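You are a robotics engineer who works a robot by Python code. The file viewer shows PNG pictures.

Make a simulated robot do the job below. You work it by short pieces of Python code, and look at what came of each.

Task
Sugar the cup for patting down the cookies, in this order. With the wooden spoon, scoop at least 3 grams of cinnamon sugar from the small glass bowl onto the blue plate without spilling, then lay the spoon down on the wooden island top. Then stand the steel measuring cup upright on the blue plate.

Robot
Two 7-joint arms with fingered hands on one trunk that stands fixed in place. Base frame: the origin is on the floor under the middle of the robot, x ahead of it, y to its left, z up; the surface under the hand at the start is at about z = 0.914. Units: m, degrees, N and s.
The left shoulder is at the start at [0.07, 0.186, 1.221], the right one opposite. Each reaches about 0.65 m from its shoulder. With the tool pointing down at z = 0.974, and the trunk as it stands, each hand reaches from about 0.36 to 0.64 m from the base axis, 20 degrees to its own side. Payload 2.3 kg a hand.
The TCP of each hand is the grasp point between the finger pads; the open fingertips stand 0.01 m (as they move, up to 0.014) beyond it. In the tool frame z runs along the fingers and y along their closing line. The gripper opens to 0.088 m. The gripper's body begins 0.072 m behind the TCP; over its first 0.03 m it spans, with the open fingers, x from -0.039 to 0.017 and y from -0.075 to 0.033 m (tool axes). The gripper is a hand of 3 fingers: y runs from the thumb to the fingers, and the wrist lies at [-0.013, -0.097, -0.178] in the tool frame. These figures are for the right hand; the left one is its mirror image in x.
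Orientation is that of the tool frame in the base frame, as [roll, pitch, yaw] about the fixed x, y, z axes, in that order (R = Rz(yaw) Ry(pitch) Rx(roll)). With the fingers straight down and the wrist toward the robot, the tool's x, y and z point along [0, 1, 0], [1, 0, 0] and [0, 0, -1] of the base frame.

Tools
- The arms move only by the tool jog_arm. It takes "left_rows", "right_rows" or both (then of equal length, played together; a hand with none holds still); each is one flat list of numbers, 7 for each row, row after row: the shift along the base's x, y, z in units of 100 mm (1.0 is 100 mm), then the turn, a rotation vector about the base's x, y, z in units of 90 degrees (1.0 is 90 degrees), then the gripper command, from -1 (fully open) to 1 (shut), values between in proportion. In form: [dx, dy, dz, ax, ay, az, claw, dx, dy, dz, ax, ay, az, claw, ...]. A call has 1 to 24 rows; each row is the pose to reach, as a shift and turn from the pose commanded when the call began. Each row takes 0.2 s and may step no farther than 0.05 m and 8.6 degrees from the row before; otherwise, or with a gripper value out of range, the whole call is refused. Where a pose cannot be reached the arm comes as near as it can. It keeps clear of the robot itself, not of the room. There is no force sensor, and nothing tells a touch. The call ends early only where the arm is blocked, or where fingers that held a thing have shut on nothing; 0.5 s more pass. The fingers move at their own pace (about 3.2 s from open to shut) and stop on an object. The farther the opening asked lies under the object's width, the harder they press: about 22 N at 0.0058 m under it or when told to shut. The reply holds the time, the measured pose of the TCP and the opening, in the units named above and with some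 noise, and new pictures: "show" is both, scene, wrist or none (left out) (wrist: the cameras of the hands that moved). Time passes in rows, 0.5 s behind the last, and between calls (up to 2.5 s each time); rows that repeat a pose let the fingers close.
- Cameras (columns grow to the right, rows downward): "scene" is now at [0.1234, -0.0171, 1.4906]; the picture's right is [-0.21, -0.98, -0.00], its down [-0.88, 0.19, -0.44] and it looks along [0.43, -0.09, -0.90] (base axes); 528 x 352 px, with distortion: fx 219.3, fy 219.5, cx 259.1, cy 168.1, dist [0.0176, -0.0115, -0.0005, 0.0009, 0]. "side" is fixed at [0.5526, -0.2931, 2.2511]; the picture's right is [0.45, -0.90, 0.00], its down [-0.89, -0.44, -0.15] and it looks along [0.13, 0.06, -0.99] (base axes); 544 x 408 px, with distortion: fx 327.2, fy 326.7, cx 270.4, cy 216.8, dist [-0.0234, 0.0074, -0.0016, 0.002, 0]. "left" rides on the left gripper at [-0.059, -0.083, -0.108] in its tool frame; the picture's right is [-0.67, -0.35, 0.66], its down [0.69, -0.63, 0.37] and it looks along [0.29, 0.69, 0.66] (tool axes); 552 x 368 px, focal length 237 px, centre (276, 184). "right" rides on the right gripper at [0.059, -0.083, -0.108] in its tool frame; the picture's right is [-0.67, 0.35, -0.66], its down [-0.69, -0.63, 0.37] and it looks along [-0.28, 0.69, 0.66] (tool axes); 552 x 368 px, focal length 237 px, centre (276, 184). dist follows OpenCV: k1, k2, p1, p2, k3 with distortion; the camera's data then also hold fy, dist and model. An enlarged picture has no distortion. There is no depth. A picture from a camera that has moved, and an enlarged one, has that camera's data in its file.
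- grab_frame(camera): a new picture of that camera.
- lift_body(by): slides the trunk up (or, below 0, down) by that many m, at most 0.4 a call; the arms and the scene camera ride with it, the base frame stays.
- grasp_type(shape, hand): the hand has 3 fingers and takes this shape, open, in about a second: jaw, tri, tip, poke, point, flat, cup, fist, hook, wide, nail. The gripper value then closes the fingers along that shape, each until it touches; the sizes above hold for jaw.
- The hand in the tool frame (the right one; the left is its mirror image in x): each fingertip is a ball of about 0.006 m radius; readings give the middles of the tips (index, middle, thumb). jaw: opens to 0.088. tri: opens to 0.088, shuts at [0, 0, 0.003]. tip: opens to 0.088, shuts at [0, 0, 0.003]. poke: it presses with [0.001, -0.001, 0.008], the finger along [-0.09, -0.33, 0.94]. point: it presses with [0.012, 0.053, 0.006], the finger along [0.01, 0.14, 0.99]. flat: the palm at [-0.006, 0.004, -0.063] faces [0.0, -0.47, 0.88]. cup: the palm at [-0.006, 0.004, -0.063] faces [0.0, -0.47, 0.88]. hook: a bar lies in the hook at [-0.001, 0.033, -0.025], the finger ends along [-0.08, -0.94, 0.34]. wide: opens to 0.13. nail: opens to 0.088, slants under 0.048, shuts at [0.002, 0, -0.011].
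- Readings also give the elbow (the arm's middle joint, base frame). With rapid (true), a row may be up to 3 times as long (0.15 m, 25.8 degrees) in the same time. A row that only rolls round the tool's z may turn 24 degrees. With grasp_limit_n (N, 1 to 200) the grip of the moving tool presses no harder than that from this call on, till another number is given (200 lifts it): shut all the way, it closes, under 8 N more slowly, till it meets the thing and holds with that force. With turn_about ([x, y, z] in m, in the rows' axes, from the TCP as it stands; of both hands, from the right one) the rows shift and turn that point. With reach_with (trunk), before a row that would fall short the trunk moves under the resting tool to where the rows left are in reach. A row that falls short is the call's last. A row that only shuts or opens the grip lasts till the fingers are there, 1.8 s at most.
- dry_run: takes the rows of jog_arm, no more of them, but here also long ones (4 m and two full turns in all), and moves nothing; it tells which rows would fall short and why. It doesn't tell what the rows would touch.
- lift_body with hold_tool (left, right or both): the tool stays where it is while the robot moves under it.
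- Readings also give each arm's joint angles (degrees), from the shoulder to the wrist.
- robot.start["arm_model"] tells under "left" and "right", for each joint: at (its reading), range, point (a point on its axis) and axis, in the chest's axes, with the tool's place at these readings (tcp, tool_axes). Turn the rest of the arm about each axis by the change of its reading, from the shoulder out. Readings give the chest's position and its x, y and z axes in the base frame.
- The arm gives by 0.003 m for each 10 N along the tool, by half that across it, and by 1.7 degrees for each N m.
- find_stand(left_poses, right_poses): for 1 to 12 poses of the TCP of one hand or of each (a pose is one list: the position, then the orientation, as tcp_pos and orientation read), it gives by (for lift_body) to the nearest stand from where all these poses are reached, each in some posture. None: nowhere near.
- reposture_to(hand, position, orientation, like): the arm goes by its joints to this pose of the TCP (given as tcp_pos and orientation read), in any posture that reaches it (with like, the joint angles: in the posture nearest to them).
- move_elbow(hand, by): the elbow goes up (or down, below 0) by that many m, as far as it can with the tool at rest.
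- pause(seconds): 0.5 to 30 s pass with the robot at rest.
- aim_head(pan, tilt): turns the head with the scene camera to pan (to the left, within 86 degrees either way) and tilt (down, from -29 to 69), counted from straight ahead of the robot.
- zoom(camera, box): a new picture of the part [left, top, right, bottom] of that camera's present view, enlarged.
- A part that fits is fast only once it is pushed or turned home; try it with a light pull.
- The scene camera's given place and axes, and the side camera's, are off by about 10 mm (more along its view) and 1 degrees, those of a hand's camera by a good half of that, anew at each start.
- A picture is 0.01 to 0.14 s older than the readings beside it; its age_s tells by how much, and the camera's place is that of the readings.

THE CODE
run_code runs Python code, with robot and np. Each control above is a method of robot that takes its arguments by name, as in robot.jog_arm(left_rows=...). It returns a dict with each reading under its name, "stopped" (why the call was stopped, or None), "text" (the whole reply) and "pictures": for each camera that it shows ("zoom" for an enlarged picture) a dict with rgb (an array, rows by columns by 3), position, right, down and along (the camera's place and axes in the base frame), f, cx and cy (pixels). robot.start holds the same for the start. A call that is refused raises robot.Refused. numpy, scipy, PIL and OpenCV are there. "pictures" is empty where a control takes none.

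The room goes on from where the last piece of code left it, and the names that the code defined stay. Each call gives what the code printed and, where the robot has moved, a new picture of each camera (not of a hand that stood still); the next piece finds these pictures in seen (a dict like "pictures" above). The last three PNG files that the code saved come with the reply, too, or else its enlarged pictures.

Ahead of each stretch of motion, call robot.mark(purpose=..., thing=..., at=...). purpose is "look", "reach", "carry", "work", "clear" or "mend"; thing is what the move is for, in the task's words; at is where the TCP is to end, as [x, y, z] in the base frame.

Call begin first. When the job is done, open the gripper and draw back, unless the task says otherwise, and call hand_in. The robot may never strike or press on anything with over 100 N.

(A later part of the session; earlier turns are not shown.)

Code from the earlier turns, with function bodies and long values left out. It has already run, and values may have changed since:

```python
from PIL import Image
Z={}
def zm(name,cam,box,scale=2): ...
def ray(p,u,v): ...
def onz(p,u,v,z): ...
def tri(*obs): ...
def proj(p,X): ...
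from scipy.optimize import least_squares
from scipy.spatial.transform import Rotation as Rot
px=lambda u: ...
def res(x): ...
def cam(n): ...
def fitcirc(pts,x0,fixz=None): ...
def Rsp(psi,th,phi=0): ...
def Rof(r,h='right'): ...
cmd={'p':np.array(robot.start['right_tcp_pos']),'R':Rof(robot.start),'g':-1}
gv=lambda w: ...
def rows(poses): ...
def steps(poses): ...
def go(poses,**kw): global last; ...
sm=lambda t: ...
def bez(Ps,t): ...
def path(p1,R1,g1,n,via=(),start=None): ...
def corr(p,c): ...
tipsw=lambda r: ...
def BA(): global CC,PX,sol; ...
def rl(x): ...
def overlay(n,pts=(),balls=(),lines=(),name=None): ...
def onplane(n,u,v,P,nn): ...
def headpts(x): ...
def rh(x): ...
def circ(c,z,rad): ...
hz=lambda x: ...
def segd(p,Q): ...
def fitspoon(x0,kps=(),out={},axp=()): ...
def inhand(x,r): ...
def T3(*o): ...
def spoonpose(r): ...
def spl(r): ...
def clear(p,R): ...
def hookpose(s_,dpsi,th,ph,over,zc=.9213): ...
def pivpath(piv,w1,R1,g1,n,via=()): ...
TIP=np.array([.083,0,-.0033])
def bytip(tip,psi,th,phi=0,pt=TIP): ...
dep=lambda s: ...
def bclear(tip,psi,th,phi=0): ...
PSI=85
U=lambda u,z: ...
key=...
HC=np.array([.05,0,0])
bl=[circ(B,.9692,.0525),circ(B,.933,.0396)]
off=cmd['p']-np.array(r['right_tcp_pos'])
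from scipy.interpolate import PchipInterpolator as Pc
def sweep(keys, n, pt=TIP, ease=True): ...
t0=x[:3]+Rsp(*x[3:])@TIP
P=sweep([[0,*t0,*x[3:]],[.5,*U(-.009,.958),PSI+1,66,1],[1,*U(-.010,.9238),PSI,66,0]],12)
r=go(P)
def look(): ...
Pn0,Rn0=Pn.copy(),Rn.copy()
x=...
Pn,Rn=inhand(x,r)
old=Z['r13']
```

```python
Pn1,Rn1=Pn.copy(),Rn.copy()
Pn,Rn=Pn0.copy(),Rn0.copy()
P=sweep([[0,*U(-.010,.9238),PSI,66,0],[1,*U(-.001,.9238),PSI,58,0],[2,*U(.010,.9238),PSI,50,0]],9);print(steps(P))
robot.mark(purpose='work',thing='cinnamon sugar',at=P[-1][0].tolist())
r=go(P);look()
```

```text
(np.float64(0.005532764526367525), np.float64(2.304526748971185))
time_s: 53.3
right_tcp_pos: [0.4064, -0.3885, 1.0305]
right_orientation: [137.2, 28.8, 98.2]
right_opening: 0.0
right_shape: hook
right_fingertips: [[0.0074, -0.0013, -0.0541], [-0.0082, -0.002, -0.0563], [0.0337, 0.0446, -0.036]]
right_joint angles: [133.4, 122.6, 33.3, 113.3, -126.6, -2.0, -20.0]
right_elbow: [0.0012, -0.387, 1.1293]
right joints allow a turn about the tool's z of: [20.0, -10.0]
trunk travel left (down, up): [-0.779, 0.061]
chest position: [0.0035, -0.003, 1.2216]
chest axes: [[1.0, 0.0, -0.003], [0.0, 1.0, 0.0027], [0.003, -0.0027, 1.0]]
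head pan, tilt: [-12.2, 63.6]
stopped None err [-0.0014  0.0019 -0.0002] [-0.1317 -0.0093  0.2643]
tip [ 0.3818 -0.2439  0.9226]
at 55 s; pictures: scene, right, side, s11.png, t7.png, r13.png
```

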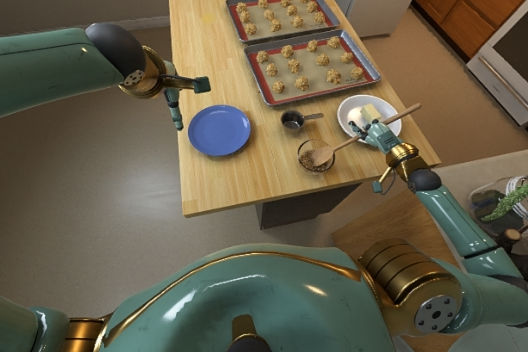

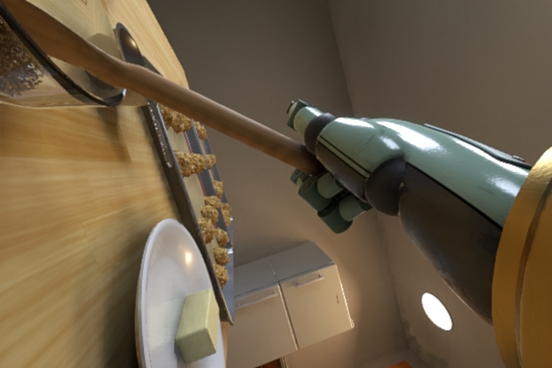

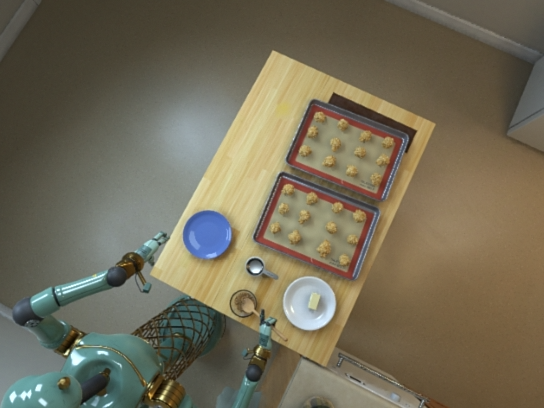

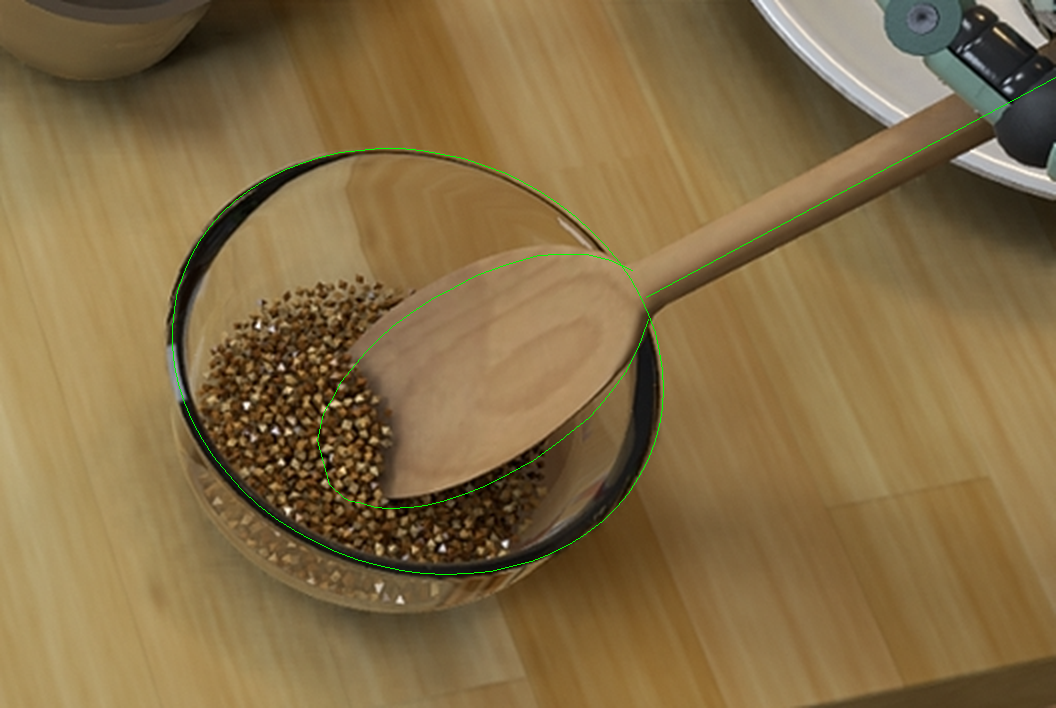

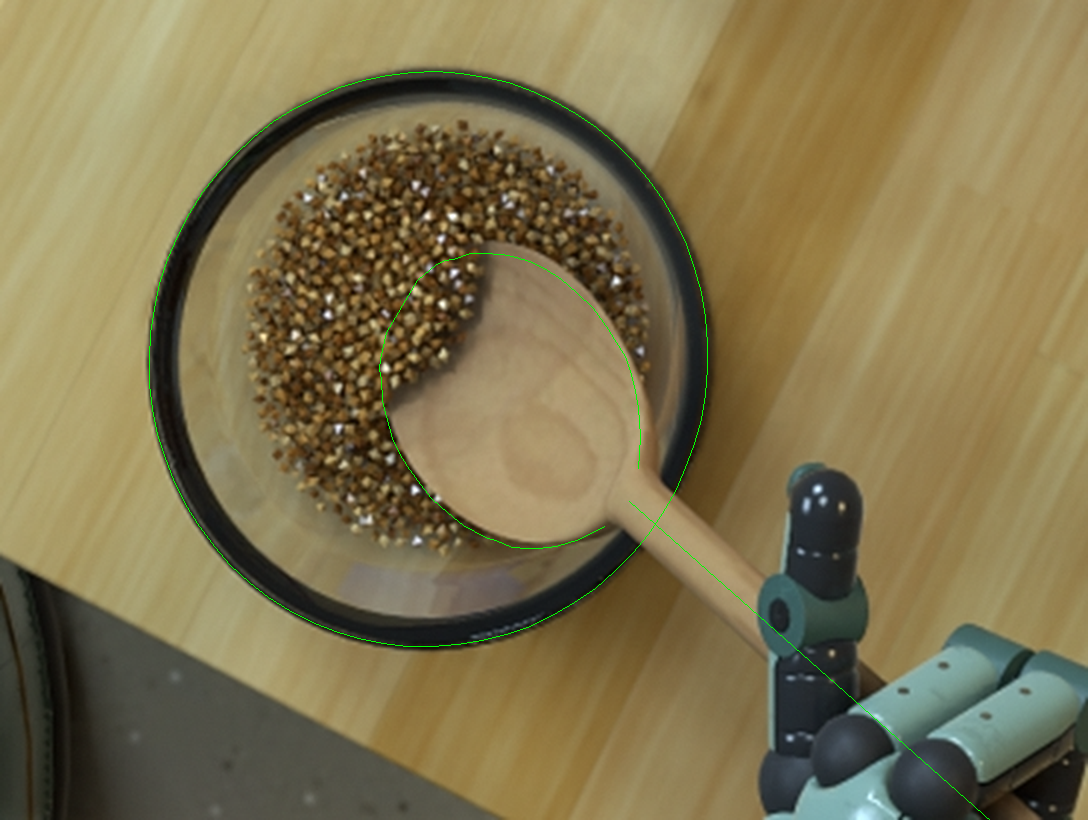

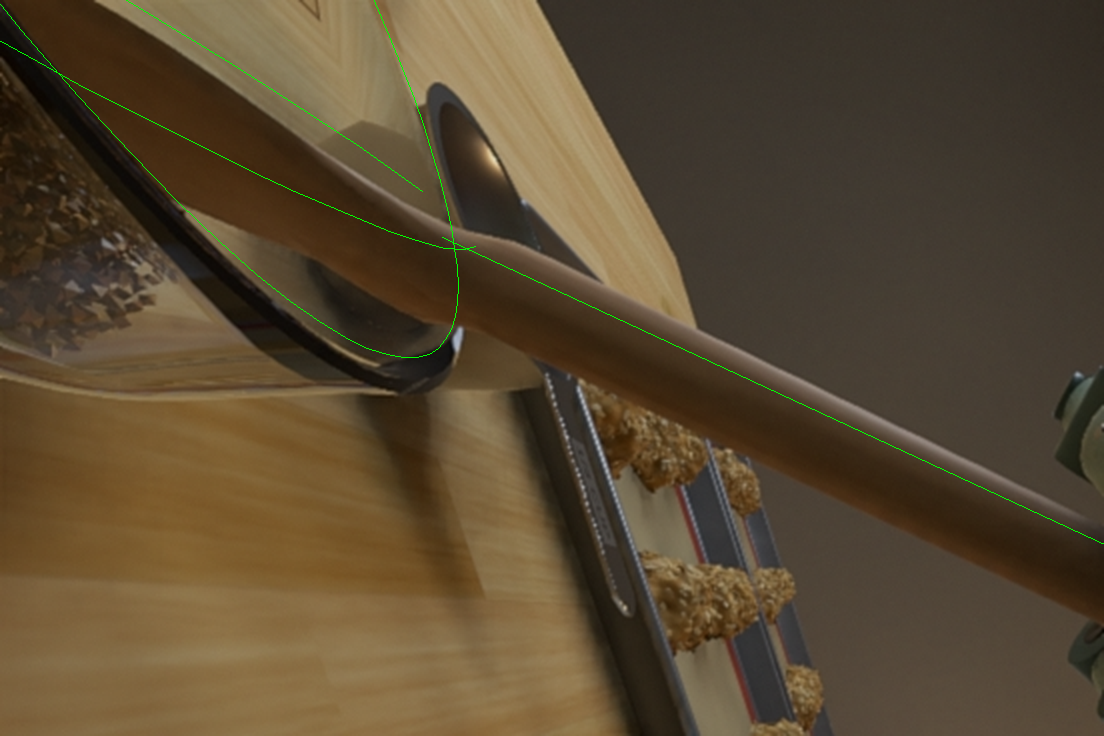

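```python
x=fitspoon([.378,-.298,.99,85,50,0],kps=[('i','s11',645,290),('i','t7',634,497)],
out={'s11':[(560,245),(500,255),(440,279),(390,312),(355,346),(410,498),(470,486),(530,458),(590,403)],'t7':[(490,241),(560,265),(610,320),(392,420),(420,483),(470,528),(540,544)]},axp=[('s11',800,205),('s11',930,135),('t7',720,583)])
Pn2,Rn2=inhand(x,r);print(np.degrees(Rot.from_matrix(Rn0.T@Rn2).as_rotvec()),Rn0.T@(Pn2-Pn0),x[:3]+Rsp(*x[3:])@TIP)
Pn=Pn0+Rn0@[-.0018,.0005,-.0008];Rn=Rn0.copy()
def curtip(pt=TIP): return cmd['p']-off+cmd['R']@(Pn+Rn@pt)
print(curtip())
P=sweep([[0,*curtip(),PSI,50,0],[1.2,*U(.023,.9245),PSI,41,0],[2,*U(.0305,.9272),PSI,35.5,0],[2.8,*U(.0355,.9335),PSI,30,0]],12);print(steps(P))
P2=[bytip(U(u,z),PSI,th) for u,z,th in key[-4:]]+[bytip([.47,-.12,1.05],75,3,0,HC),bytip([.55,0,1.0],65,5,0,HC),bytip([.55,0,.955],65,18,15,HC),bytip([.55,0,.955],65,35,60,HC)]
print(robot.dry_run(right_rows=rows(P+P2))['text'])
```

```text
spoon [ 0.3784 -0.2992  0.986  84.5395 49.5486 -2.7762] rms 0.6071320702540132 1.2637928233221654
neck in tool [ 0.1023 -0.0072 -0.0142] axis [ 0.9191 -0.1343  0.3705] euler [ 50.4204 -21.7485  -8.3127] at x=0 [-0.      0.0077 -0.0555]
[-2.2091  0.5706  0.4659] [-0.0012  0.0012 -0.0014] [ 0.3836 -0.2431  0.925 ]
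[ 0.383  -0.2445  0.9257]
(np.float64(0.0057158785696096275), np.float64(2.134298063436932))
right hand would fall short: row 17, 18, 19, 20 (row 17: joint 1 at its end (1 is at the shoulder); short by 0.005 m and 0.0 degrees; another posture of the arm reaches the last pose; with reach_with the robot looks for a place from which the rows are in reach)
right fingertips at the last pose, as now bent (base frame): [[0.491, -0.108, 1.045], [0.481, -0.119, 1.05], [0.538, -0.118, 1.017]]
at 57 s; pictures: scene, side
```

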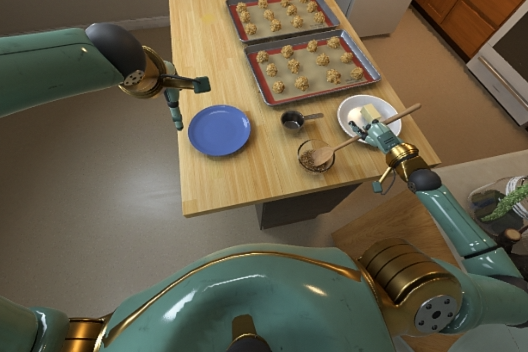

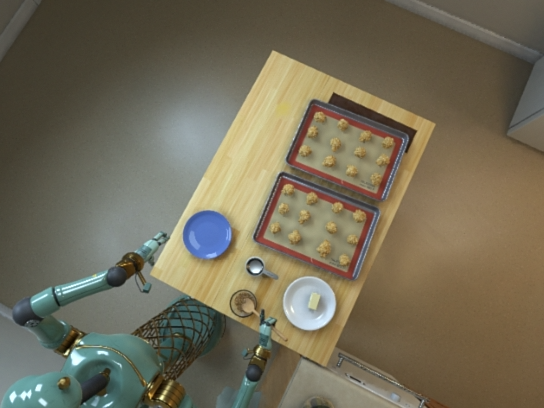

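```python
AM=robot.start['arm_model']['right']
Jp=np.array(AM['point']);Ja=np.array(AM['axis']);Ja/=np.linalg.norm(Ja,axis=1)[:,None];J0=np.array(AM['at']);JR=np.array(AM['range'])
def fk(q,rr=None):
    rr=rr or r
    Rc=np.array(rr['chest axes']).T;R=Rc.copy();t=np.array(rr['chest position']);pts=[]
    for i in range(7):
        pts.append(R@Jp[i]+t)
        Ri=Rot.from_rotvec(Ja[i]*np.radians(q[i]-J0[i])).as_matrix()
        t=t+R@(Jp[i]-Ri@Jp[i]);R=R@Ri
    return R@AM['tcp']+t,R@np.array(AM['tool_axes']).T,pts
q=np.array(r['right_joint angles']);f=fk(q);print(f[0],r['right_tcp_pos'],f[2][3],r['right_elbow'],f[2][5])
dfk=f[0]-cmd['p']
def ik(p,R,q0,j2=None,w=1e-5):
    def e(q):
        a,b,_=fk(q);o=np.r_[a-p-dfk,Rot.from_matrix(b@R.T).as_rotvec()*.25,(q-q0)*w]
        return o if j2 is None else np.r_[o,(q[1]-j2)*.01]
    s=least_squares(e,np.clip(q0,JR[:,0]+.1,JR[:,1]-.1),bounds=(JR[:,0],JR[:,1]));return s.x,np.linalg.norm(s.fun[:6])
qq=q.copy()
for i,(p_,R_,_) in enumerate(P):
    qq,e=ik(p_,R_,qq);print(i,qq.round(0),round(e,4),fk(qq)[2][5],end=' | ')
    q2=qq.copy();me=0
    for j2 in np.arange(qq[1],69,-4):
        q2,e=ik(p_,R_,q2,j2,w=2e-4);me=max(me,e)
    print(q2.round(0),round(me,4),fk(q2)[2][3])
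```

```text
[ 0.4025 -0.3866  1.0318] [0.4064, -0.3885, 1.0305] [ 0.0002 -0.3864  1.1296] [0.0012, -0.387, 1.1293] [ 0.2096 -0.394   1.094 ]
0 [ 134.  123.   33.  113. -126.   -1.  -19.] 0.0 [ 0.2095 -0.3947  1.0913] | [163.  71. -41. 113. -72.  53. -38.] 0.0353 [ 0.1032 -0.4077  1.2755]
1 [ 133.  122.   32.  112. -125.    1.  -19.] 0.0 [ 0.2093 -0.3965  1.0867] | [158.  70. -38. 112. -72.  55. -35.] 0.0337 [ 0.1102 -0.4065  1.2754]
2 [ 132.  121.   30.  110. -124.    3.  -17.] 0.0 [ 0.209  -0.3987  1.0811] | [161.  73. -39. 110. -74.  53. -34.] 0.034 [ 0.1034 -0.4098  1.2661]
3 [ 132.  120.   29.  109. -124.    6.  -16.] 0.0 [ 0.2086 -0.401   1.0747] | [152.  72. -34. 109. -74.  57. -30.] 0.034 [ 0.1135 -0.4081  1.2655]
4 [ 132.  118.   27.  107. -123.    9.  -14.] 0.0 [ 0.2084 -0.4033  1.0678] | [144.  70. -29. 107. -74.  60. -27.] 0.0247 [ 0.1236 -0.4062  1.2634]
5 [ 132.  117.   24.  105. -123.   12.  -12.] 0.0 [ 0.2081 -0.4054  1.061 ] | [137.  69. -25. 105. -73.  64. -23.] 0.0216 [ 0.1329 -0.4043  1.2602]
6 [ 132.  116.   22.  103. -122.   15.  -10.] 0.0 [ 0.208  -0.4072  1.055 ] | [137.  72. -23. 104. -76.  62. -22.] 0.0196 [ 0.1262 -0.4075  1.2517]
7 [ 133.  115.   20.  102. -122.   17.   -8.] 0.0 [ 0.2078 -0.4091  1.0495] | [131.  71. -20. 102. -75.  64. -19.] 0.0146 [ 0.133  -0.406   1.2487]
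8 [ 134.  114.   18.  100. -122.   20.   -6.] 0.0 [ 0.2077 -0.4109  1.0445] | [127.  70. -17. 100. -75.  66. -16.] 0.0097 [ 0.1388 -0.4046  1.2457]
9 [ 134.  113.   16.   99. -122.   21.   -4.] 0.0 [ 0.2075 -0.4126  1.0406] | [123.  69. -15.  99. -75.  68. -13.] 0.0075 [ 0.1433 -0.4034  1.2431]
10 [ 135.  113.   15.   98. -122.   23.   -3.] 0.0 [ 0.2074 -0.4139  1.0376] | [124.  73. -13.  98. -77.  65. -13.] 0.0057 [ 0.133  -0.4072  1.2368]
11 [ 135.  113.   14.   98. -121.   24.   -2.] 0.0 [ 0.2073 -0.4148  1.0357] | [122.  73. -12.  98. -77.  66. -11.] 0.0042 [ 0.1351 -0.4066  1.2355]
at 57 s; pictures: none, as the robot has not moved
```

```python
robot.mark(purpose='work',thing='cinnamon sugar',at=P[-1][0].tolist())
r=go(P);look()
```

```text
time_s: 60.3
right_tcp_pos: [0.4063, -0.3905, 0.9835]
right_orientation: [132.7, 9.4, 96.6]
right_opening: 0.0
right_shape: hook
right_fingertips: [[0.0074, -0.0013, -0.0541], [-0.0082, -0.002, -0.0563], [0.0337, 0.0446, -0.036]]
right_joint angles: [135.0, 111.5, 12.8, 97.2, -119.6, 25.2, -3.1]
right_elbow: [0.0296, -0.4, 1.1469]
right joints allow a turn about the tool's z of: [20.0, -260.0]
trunk travel left (down, up): [-0.779, 0.061]
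chest position: [0.0037, -0.003, 1.2216]
chest axes: [[1.0, 0.0001, -0.0032], [0.0, 1.0, 0.0027], [0.0032, -0.0027, 1.0]]
head pan, tilt: [-12.2, 63.6]
stopped None err [-0.0009  0.0014 -0.0001] [-0.2835 -0.076   0.1375]
tip [ 0.3848 -0.2189  0.9318]
at 62 s; pictures: scene, right, side, s11.png, t7.png, r13.png
```

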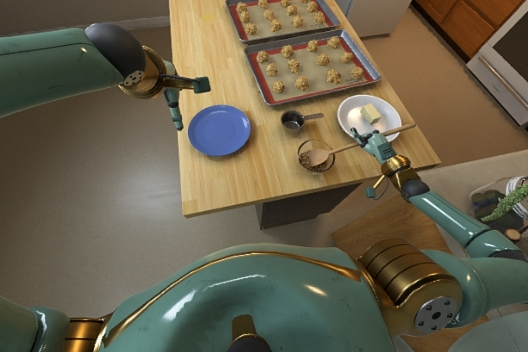

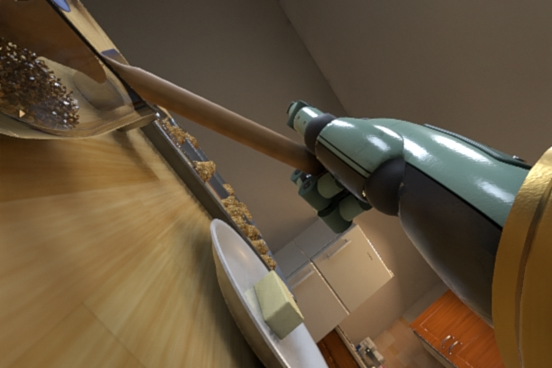

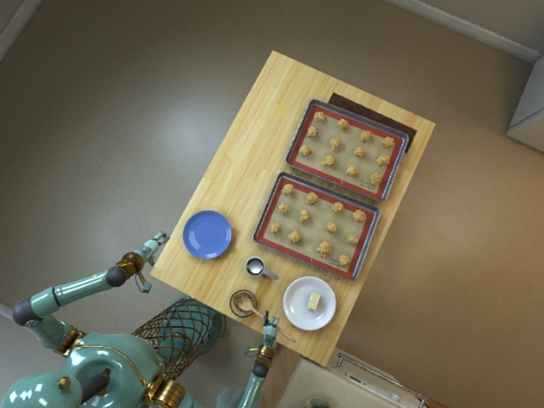

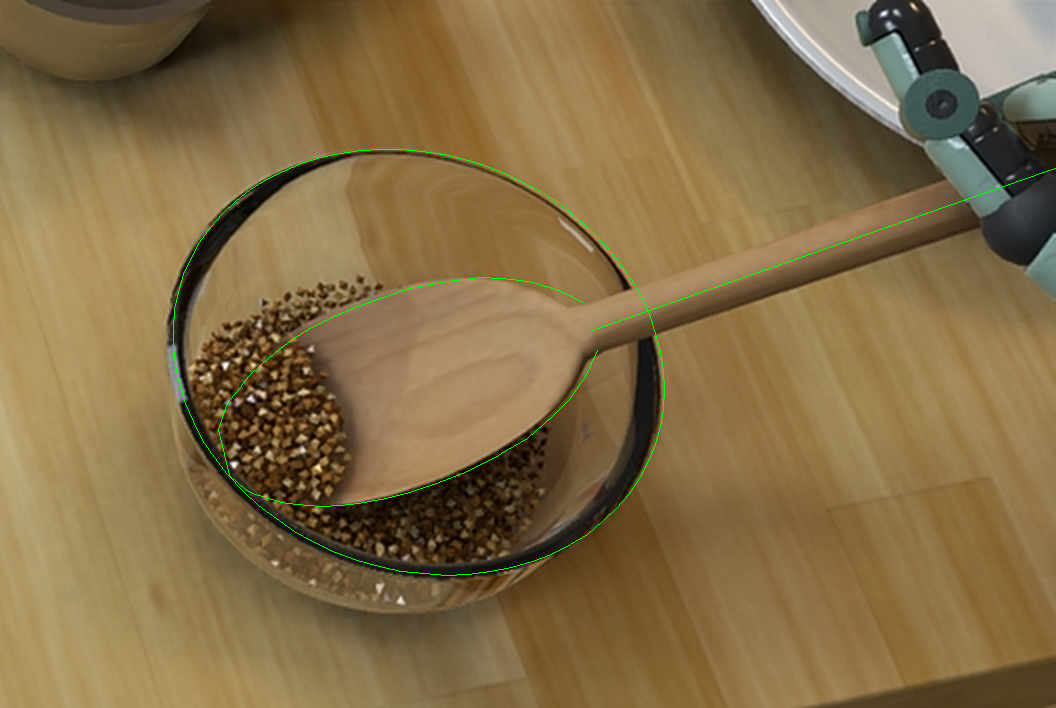

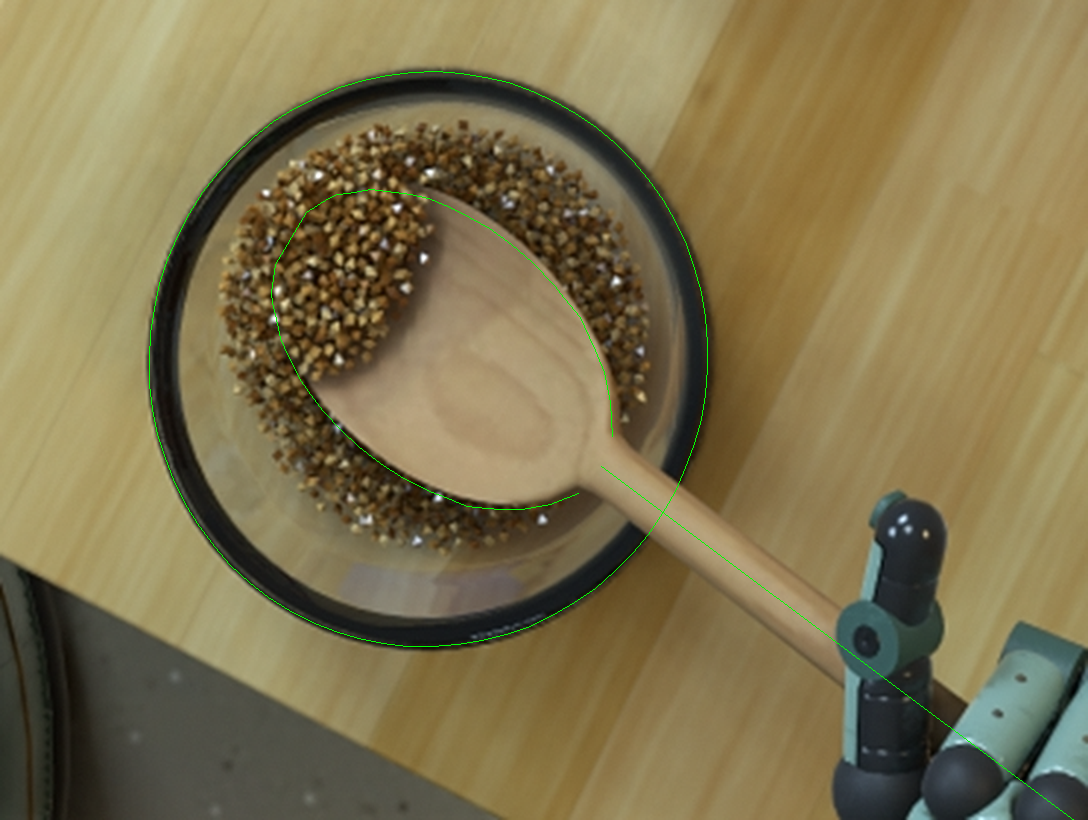

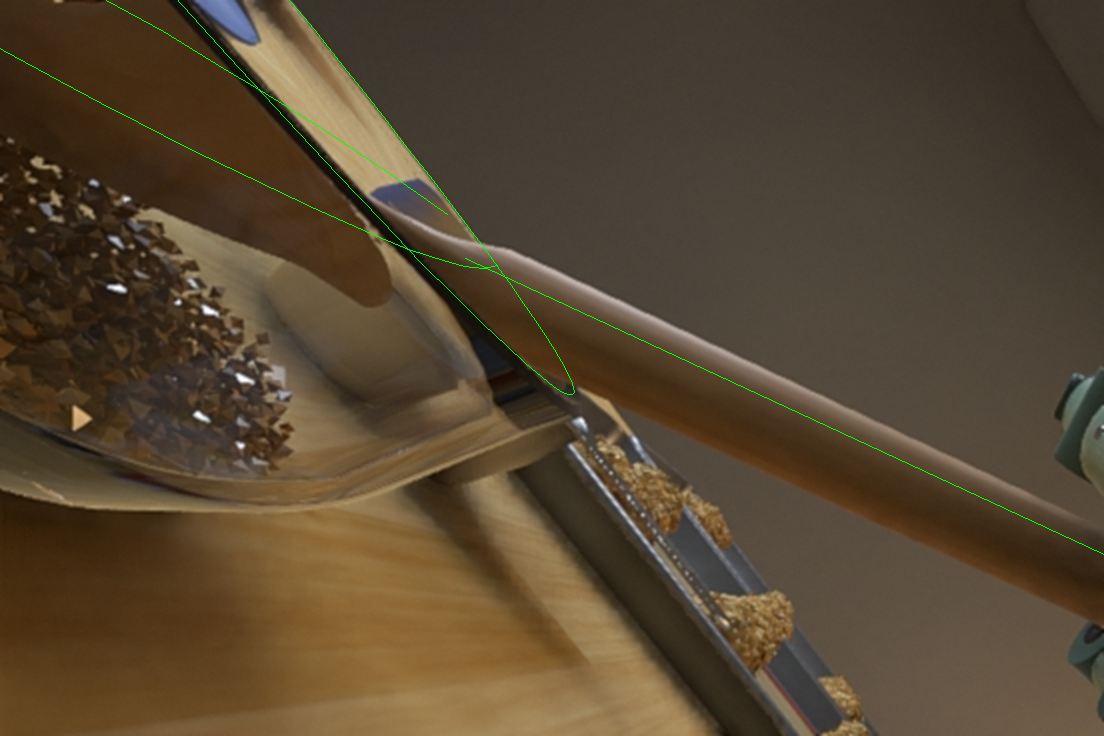

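```python
KL=[[0,*curtip(),PSI,30,0],[1,*U(.0398,.9432),PSI,24,0],[2,*U(.0428,.956),PSI,16,0],[3.3,*U(.043,.976),PSI,5,0],[4.5,*U(.040,1.0),PSI,0,0]]
P=sweep(KL,14);print(steps(P))
q=np.array(r['right_joint angles']);dfk=fk(q)[0]-cmd['p']
def crosserr(p_,R_,q0):
    q2=q0.copy()
    for j2 in np.linspace(q0[1],90,4):q2,e=ik(p_,R_,q2,j2,w=1e-5)
    return q2,e
qq=q.copy()
for i,(p_,R_,_) in enumerate([(cmd['p'],cmd['R'],1)]+P):
    qq,e=ik(p_,R_,qq);q2,e2=crosserr(p_,R_,qq);print(i,qq.round(0),round(e,4),fk(qq)[2][5],q2.round(0),round(e2,4))
P2=[bytip([.42,-.2,1.03],82,0,0,HC),bytip([.47,-.12,1.05],75,0,0,HC),bytip([.55,0,1.0],65,5,0,HC),bytip([.55,0,.955],65,18,15,HC),bytip([.55,0,.955],65,35,60,HC)]
print(robot.dry_run(right_rows=rows(P+P2))['text'])
```

```text
(np.float64(0.005869451053188429), np.float64(3.8904658544232174))
0 [ 135.  111.   13.   97. -119.   25.   -3.] 0.0 [ 0.2076 -0.4155  1.0355] [ 67.  90.  60.  96. -92.  48. -13.] 0.0032
1 [ 135.  111.   12.   97. -119.   26.   -2.] 0.0 [ 0.2076 -0.4162  1.0337] [106.  90.  21.  96. -92.  48. -12.] 0.0022
2 [ 136.  111.   10.   96. -119.   27.   -0.] 0.0 [ 0.2075 -0.4174  1.0308] [126.  90.   0.  96. -93.  48. -10.] 0.0002
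3 [ 138.  110.    8.   94. -120.   29.    2.] 0.0 [ 0.2073 -0.419   1.0268] [156.  90. -30.  95. -93.  49.  -8.] 0.0025
4 [ 140.  110.    5.   93. -120.   31.    5.] 0.0 [ 0.2072 -0.421   1.0216] [170.  90. -45.  95. -94.  49.  -5.] 0.0059
5 [ 143.  110.    1.   91. -121.   33.    9.] 0.0 [ 0.207  -0.4232  1.0148] [170.  90. -45.  94. -94.  50.  -2.] 0.0105
6 [ 147.  110.   -4.   88. -123.   35.   14.] 0.0 [ 0.2068 -0.4255  1.0068] [170.  90. -46.  94. -95.  51.   2.] 0.0158
7 [ 151.  111.   -8.   85. -125.   37.   19.] 0.0 [ 0.2065 -0.4281  0.9982] [170.  91. -47.  93. -95.  52.   6.] 0.0216
8 [ 155.  112.  -12.   82. -127.   39.   24.] 0.0 [ 0.2064 -0.43    0.9884] [170.  91. -47.  93. -96.  52.  10.] 0.0281
9 [ 158.  114.  -15.   79. -129.   41.   29.] 0.0 [ 0.2063 -0.4309  0.9808] [170.  91. -48.  93. -96.  53.  13.] 0.0332
10 [ 159.  114.  -16.   78. -129.   42.   31.] 0.0 [ 0.2063 -0.4311  0.9778] [170.  91. -48.  93. -96.  53.  15.] 0.0351
11 [ 159.  114.  -16.   78. -129.   42.   33.] 0.0 [ 0.2062 -0.4316  0.9772] [170.  91. -48.  93. -96.  54.  17.] 0.0354
12 [ 159.  114.  -16.   78. -128.   43.   34.] 0.0 [ 0.2062 -0.4322  0.9781] [170.  91. -48.  92. -96.  54.  19.] 0.0348
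13 [ 158.  113.  -16.   78. -128.   43.   35.] 0.0 [ 0.2061 -0.4328  0.9799] [170.  91. -48.  92. -96.  54.  20.] 0.0335
14 [ 158.  113.  -16.   79. -127.   43.   35.] 0.0 [ 0.2061 -0.4333  0.9819] [170.  91. -48.  92. -96.  54.  20.] 0.0322
every row is in reach
right fingertips at the last pose, as now bent (base frame): [[0.491, -0.108, 1.045], [0.481, -0.119, 1.05], [0.538, -0.118, 1.017]]
at 65 s; pictures: scene, side
```

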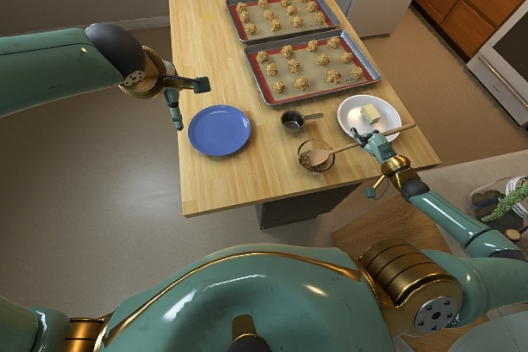

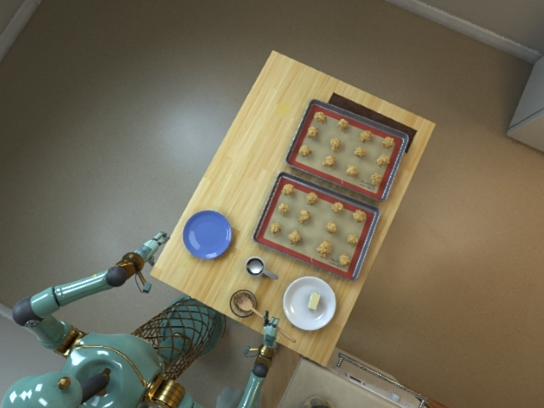

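```python
robot.mark(purpose='work',thing='cinnamon sugar',at=P[-1][0].tolist())
r=go(P[:2])
r=robot.move_elbow(hand='right',by=0.10)
print('\n'.join(l for l in r['text'].split('\n') if not l.startswith('left')))
look()
```

```text
time_s: 65.8
right_tcp_pos: [0.4067, -0.3893, 0.9807]
right_orientation: [132.4, 7.1, 96.6]
right_opening: 0.0
right_shape: hook
right_fingertips: [[0.0074, -0.0013, -0.0541], [-0.0082, -0.002, -0.0563], [0.0337, 0.0446, -0.036]]
right_joint angles: [135.9, 110.6, 10.7, 96.1, -119.2, 27.0, -0.7]
right_elbow: [0.0317, -0.4035, 1.1522]
right joints allow a turn about the tool's z of: [20.0, -50.0]
trunk travel left (down, up): [-0.779, 0.061]
chest position: [0.0039, -0.0031, 1.2216]
chest axes: [[1.0, 0.0, -0.0033], [0.0, 1.0, 0.0028], [0.0033, -0.0028, 1.0]]
head pan, tilt: [-12.2, 63.6]
stopped None err [-0.0005  0.0026  0.    ] [-0.1695  0.0799  0.1802]
time_s: 67.0
right_tcp_pos: [0.4057, -0.3885, 0.9788]
right_orientation: [132.3, 7.0, 96.5]
right_opening: 0.0
right_shape: hook
right_fingertips: [[0.0074, -0.0013, -0.0541], [-0.0082, -0.002, -0.0563], [0.0337, 0.0446, -0.036]]
right_joint angles: [132.4, 93.6, -3.1, 95.6, -96.1, 44.9, -10.1]
right_elbow: [0.0765, -0.4166, 1.1926]
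right hand out of reach, approached as far as the arm can: row 1
trunk travel left (down, up): [-0.779, 0.061]
chest position: [0.0045, -0.0032, 1.2227]
chest axes: [[1.0, 0.0, -0.0036], [0.0, 1.0, 0.0027], [0.0036, -0.0027, 1.0]]
head pan, tilt: [-12.2, 63.6]
tip [ 0.3845 -0.2149  0.9344]
at 69 s; pictures: scene, right, side, s11.png, t7.png, r13.png
```

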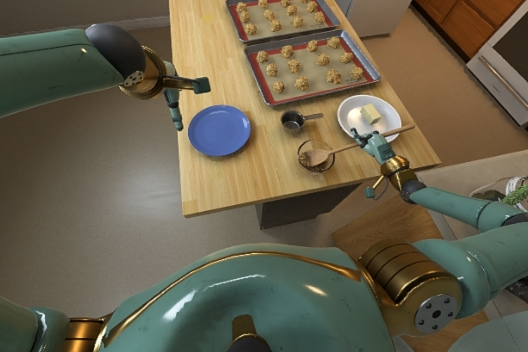

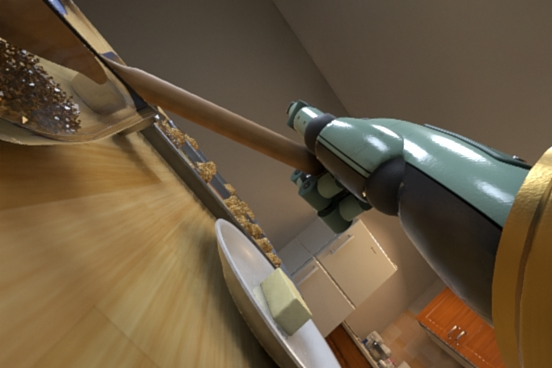

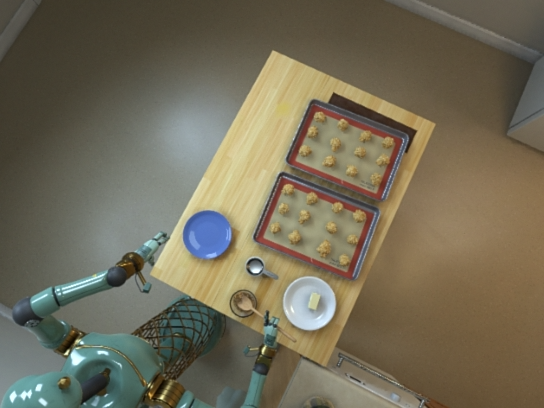

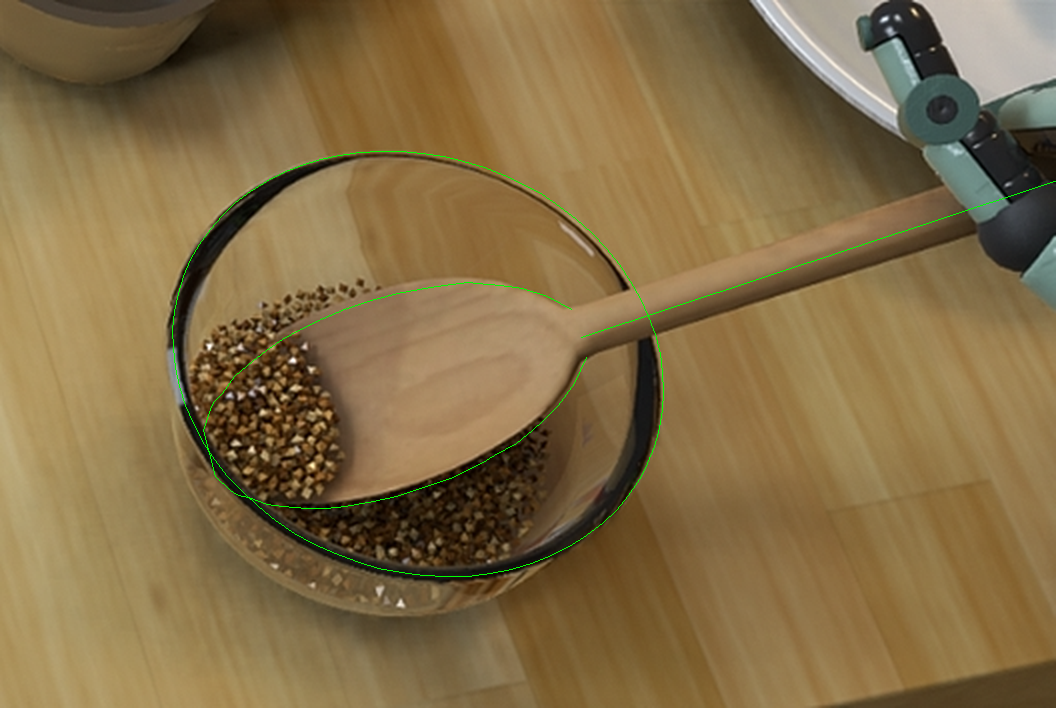

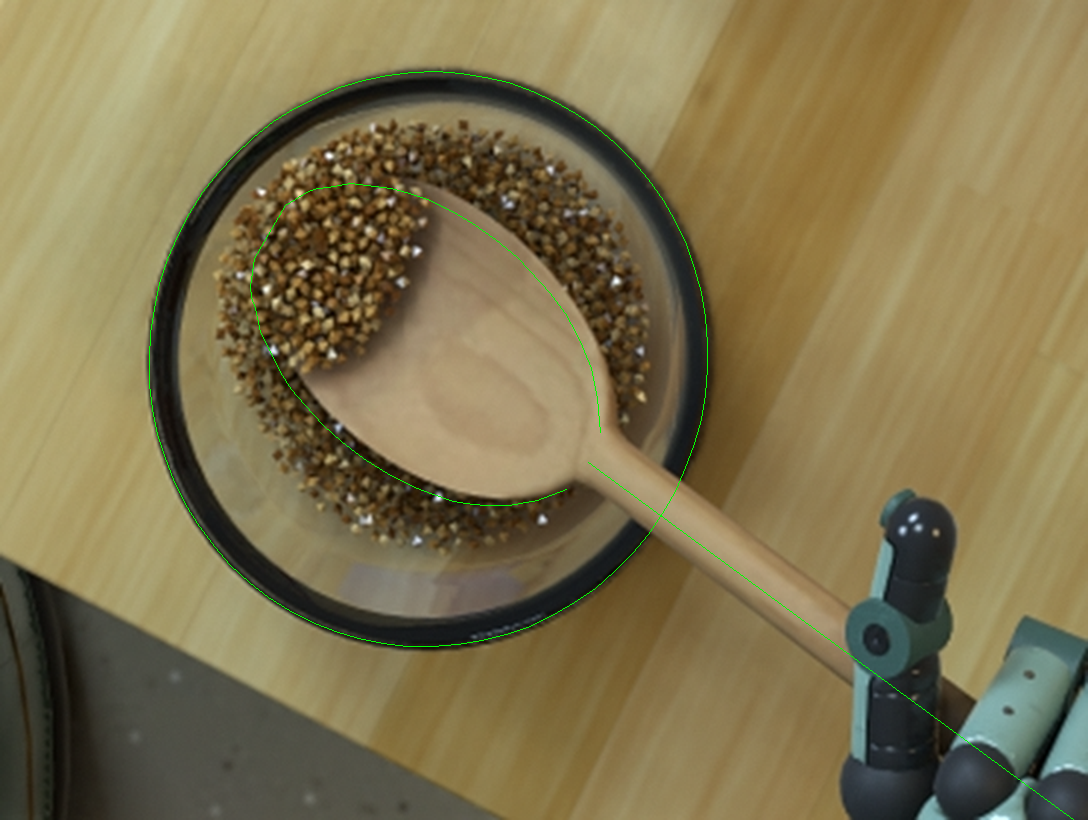

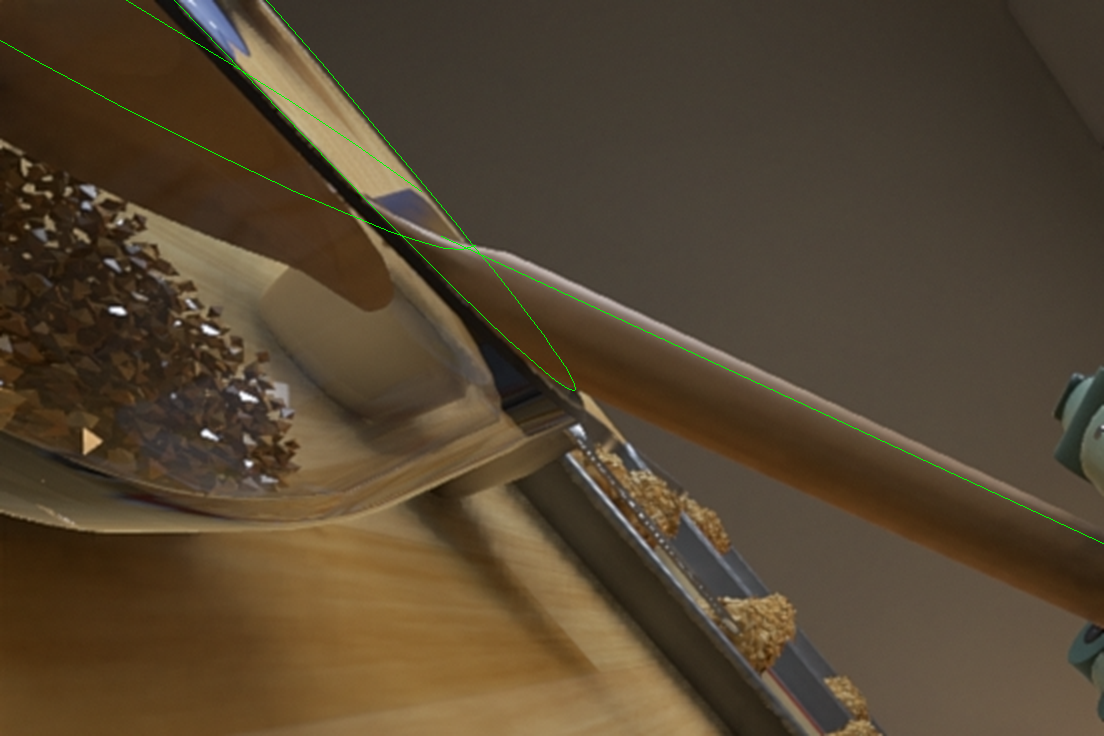

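```python
r=robot.move_elbow(hand='right',by=0.04)
print('\n'.join(l for l in r['text'].split('\n') if not l.startswith('left')))
q=np.array(r['right_joint angles']);dfk=fk(q)[0]-cmd['p'];q2=q.copy()
for j2 in np.arange(q[1],40,-6):
    q2,e=ik(cmd['p'],cmd['R'],q2,j2,w=5e-5);print(q2.round(0),round(e,4),fk(q2)[2][3])
print(robot.dry_run(right_rows=rows(P[2:]+P2))['text'])
```

```text
time_s: 72.1
right_tcp_pos: [0.4061, -0.3883, 0.9791]
right_orientation: [132.3, 7.1, 96.7]
right_opening: 0.0
right_shape: hook
right_fingertips: [[0.0074, -0.0013, -0.0541], [-0.0082, -0.002, -0.0563], [0.0337, 0.0446, -0.036]]
right_joint angles: [131.9, 90.8, -4.9, 95.8, -93.4, 47.5, -10.4]
right_elbow: [0.0815, -0.4157, 1.1967]
right hand out of reach, approached as far as the arm can: row 1
trunk travel left (down, up): [-0.779, 0.061]
chest position: [0.004, -0.0034, 1.2202]
chest axes: [[1.0, 0.0, -0.0036], [0.0, 1.0, 0.0028], [0.0036, -0.0028, 1.0]]
head pan, tilt: [-12.2, 63.6]
[130.  91.  -3.  96. -93.  47. -10.] 0.0002 [ 0.0807 -0.4161  1.1991]
[124.  85.  -3.  96. -88.  54. -10.] 0.0 [ 0.0983 -0.4153  1.2115]
[121.  79.  -6.  96. -83.  60. -10.] 0.0 [ 0.1172 -0.4122  1.2216]
[118.  73.  -9.  96. -78.  67.  -9.] 0.0 [ 0.1368 -0.4069  1.2295]
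[115.  67. -12.  96. -73.  73.  -7.] 0.0 [ 0.1566 -0.3995  1.2351]
[112.  61. -15.  96. -68.  79.  -5.] 0.0 [ 0.1764 -0.3899  1.2381]
[108.  55. -18.  96. -63.  85.  -2.] 0.0 [ 0.1958 -0.3784  1.2384]
[105.  49. -22.  96. -57.  91.   2.] 0.0 [ 0.2142 -0.3651  1.2358]
[101.  43. -25.  96. -51.  97.   6.] 0.0 [ 0.2314 -0.35    1.2303]
right hand would fall short: row 15, 16, 17 (row 15: joint 1, 2 at its end (1 is at the shoulder); short by 0.133 m and 12.0 degrees; another posture of the arm reaches the last pose; with reach_with the robot looks for a place from which the rows are in reach)
right fingertips at the last pose, as now bent (base frame): [[0.491, -0.108, 1.045], [0.481, -0.119, 1.05], [0.538, -0.118, 1.017]]
at 72 s; pictures: scene, side
```

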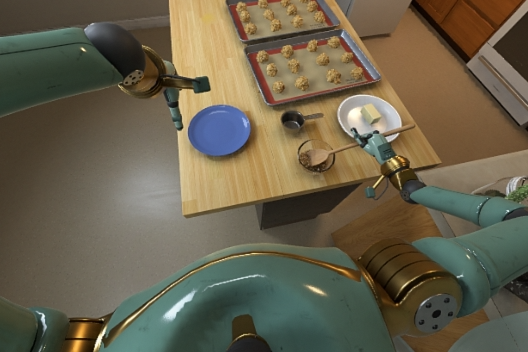

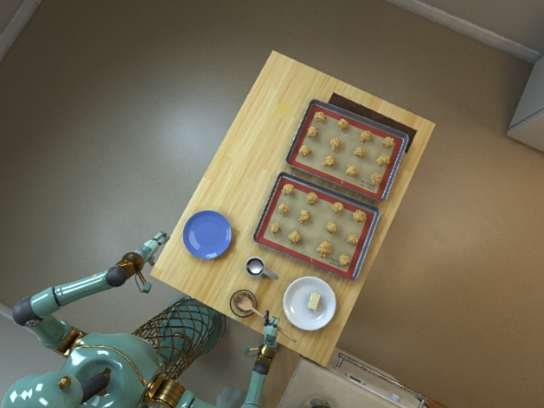

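```python
q2=q.copy()
for j2 in np.linspace(q[1],74,5):q2,e=ik(cmd['p'],cmd['R'],q2,j2,w=5e-5)
print(q2)
a0,b0,_=fk(q);tp0=a0+b0@(Pn+Rn@TIP)
for t in np.linspace(0,1,6):
    a,b,_=fk(q+(q2-q)*t);print((a+b@(Pn+Rn@TIP)-tp0)*1000,np.degrees(Rot.from_matrix(b@b0.T).magnitude()))
print(cmd['p'],Rot.from_matrix(cmd['R']).as_euler('xyz',degrees=True))
```

```text
[118.5095  74.0004  -7.9565  95.9906 -78.8082  65.2517  -8.877 ]
[0. 0. 0.] 1.8360015179878087e-14
[-0.7218 -0.7275  1.1662] 0.1858827745443237
[-0.9739 -1.1005  1.8541] 0.31563213607190155
[-0.8306 -1.0888  2.0274] 0.3846671397556151
[-0.3734 -0.6586  1.6607] 0.38889716534232294
[0.3103 0.2269 0.74  ] 0.3258472088708078
[ 0.4072 -0.3919  0.9807] [132.3006   6.9406  96.4077]
at 72 s; pictures: none, as the robot has not moved
```

```python
bias=np.array([-.001,.002,0])
try:
    r=robot.reposture_to(hand='right',position=(cmd['p']+bias).tolist(),orientation=Rot.from_matrix(cmd['R']).as_euler('xyz',degrees=True).tolist(),like=q2.tolist())
    print('\n'.join(l for l in r['text'].split('\n') if not l.startswith('left')))
except robot.Refused as e: print('refused',e)
print(robot.dry_run(right_rows=rows(P[2:]+P2))['text'])
look()
```

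```text
time_s: 76.2
right_tcp_pos: [0.4064, -0.3904, 0.98]
right_orientation: [132.4, 6.9, 96.6]
right_opening: 0.0
right_shape: hook
right_fingertips: [[0.0067, -0.0018, -0.0548], [-0.0097, -0.0022, -0.0577], [0.0337, 0.0446, -0.036]]
right_joint angles: [119.0, 72.9, -9.6, 96.2, -78.2, 66.6, -8.6]
right_elbow: [0.1367, -0.4049, 1.2341]
trunk travel left (down, up): [-0.779, 0.061]
chest position: [0.0038, -0.0035, 1.22]
chest axes: [[1.0, 0.0, -0.0034], [0.0, 1.0, 0.0029], [0.0034, -0.0029, 1.0]]
head pan, tilt: [-12.2, 63.6]
every row is in reach
right fingertips at the last pose, as now bent (base frame): [[0.49, -0.107, 1.045], [0.482, -0.12, 1.051], [0.538, -0.118, 1.017]]
tip [ 0.3848 -0.2167  0.9359]
at 78 s; pictures: scene, side, s11.png, t7.png, r13.png
```

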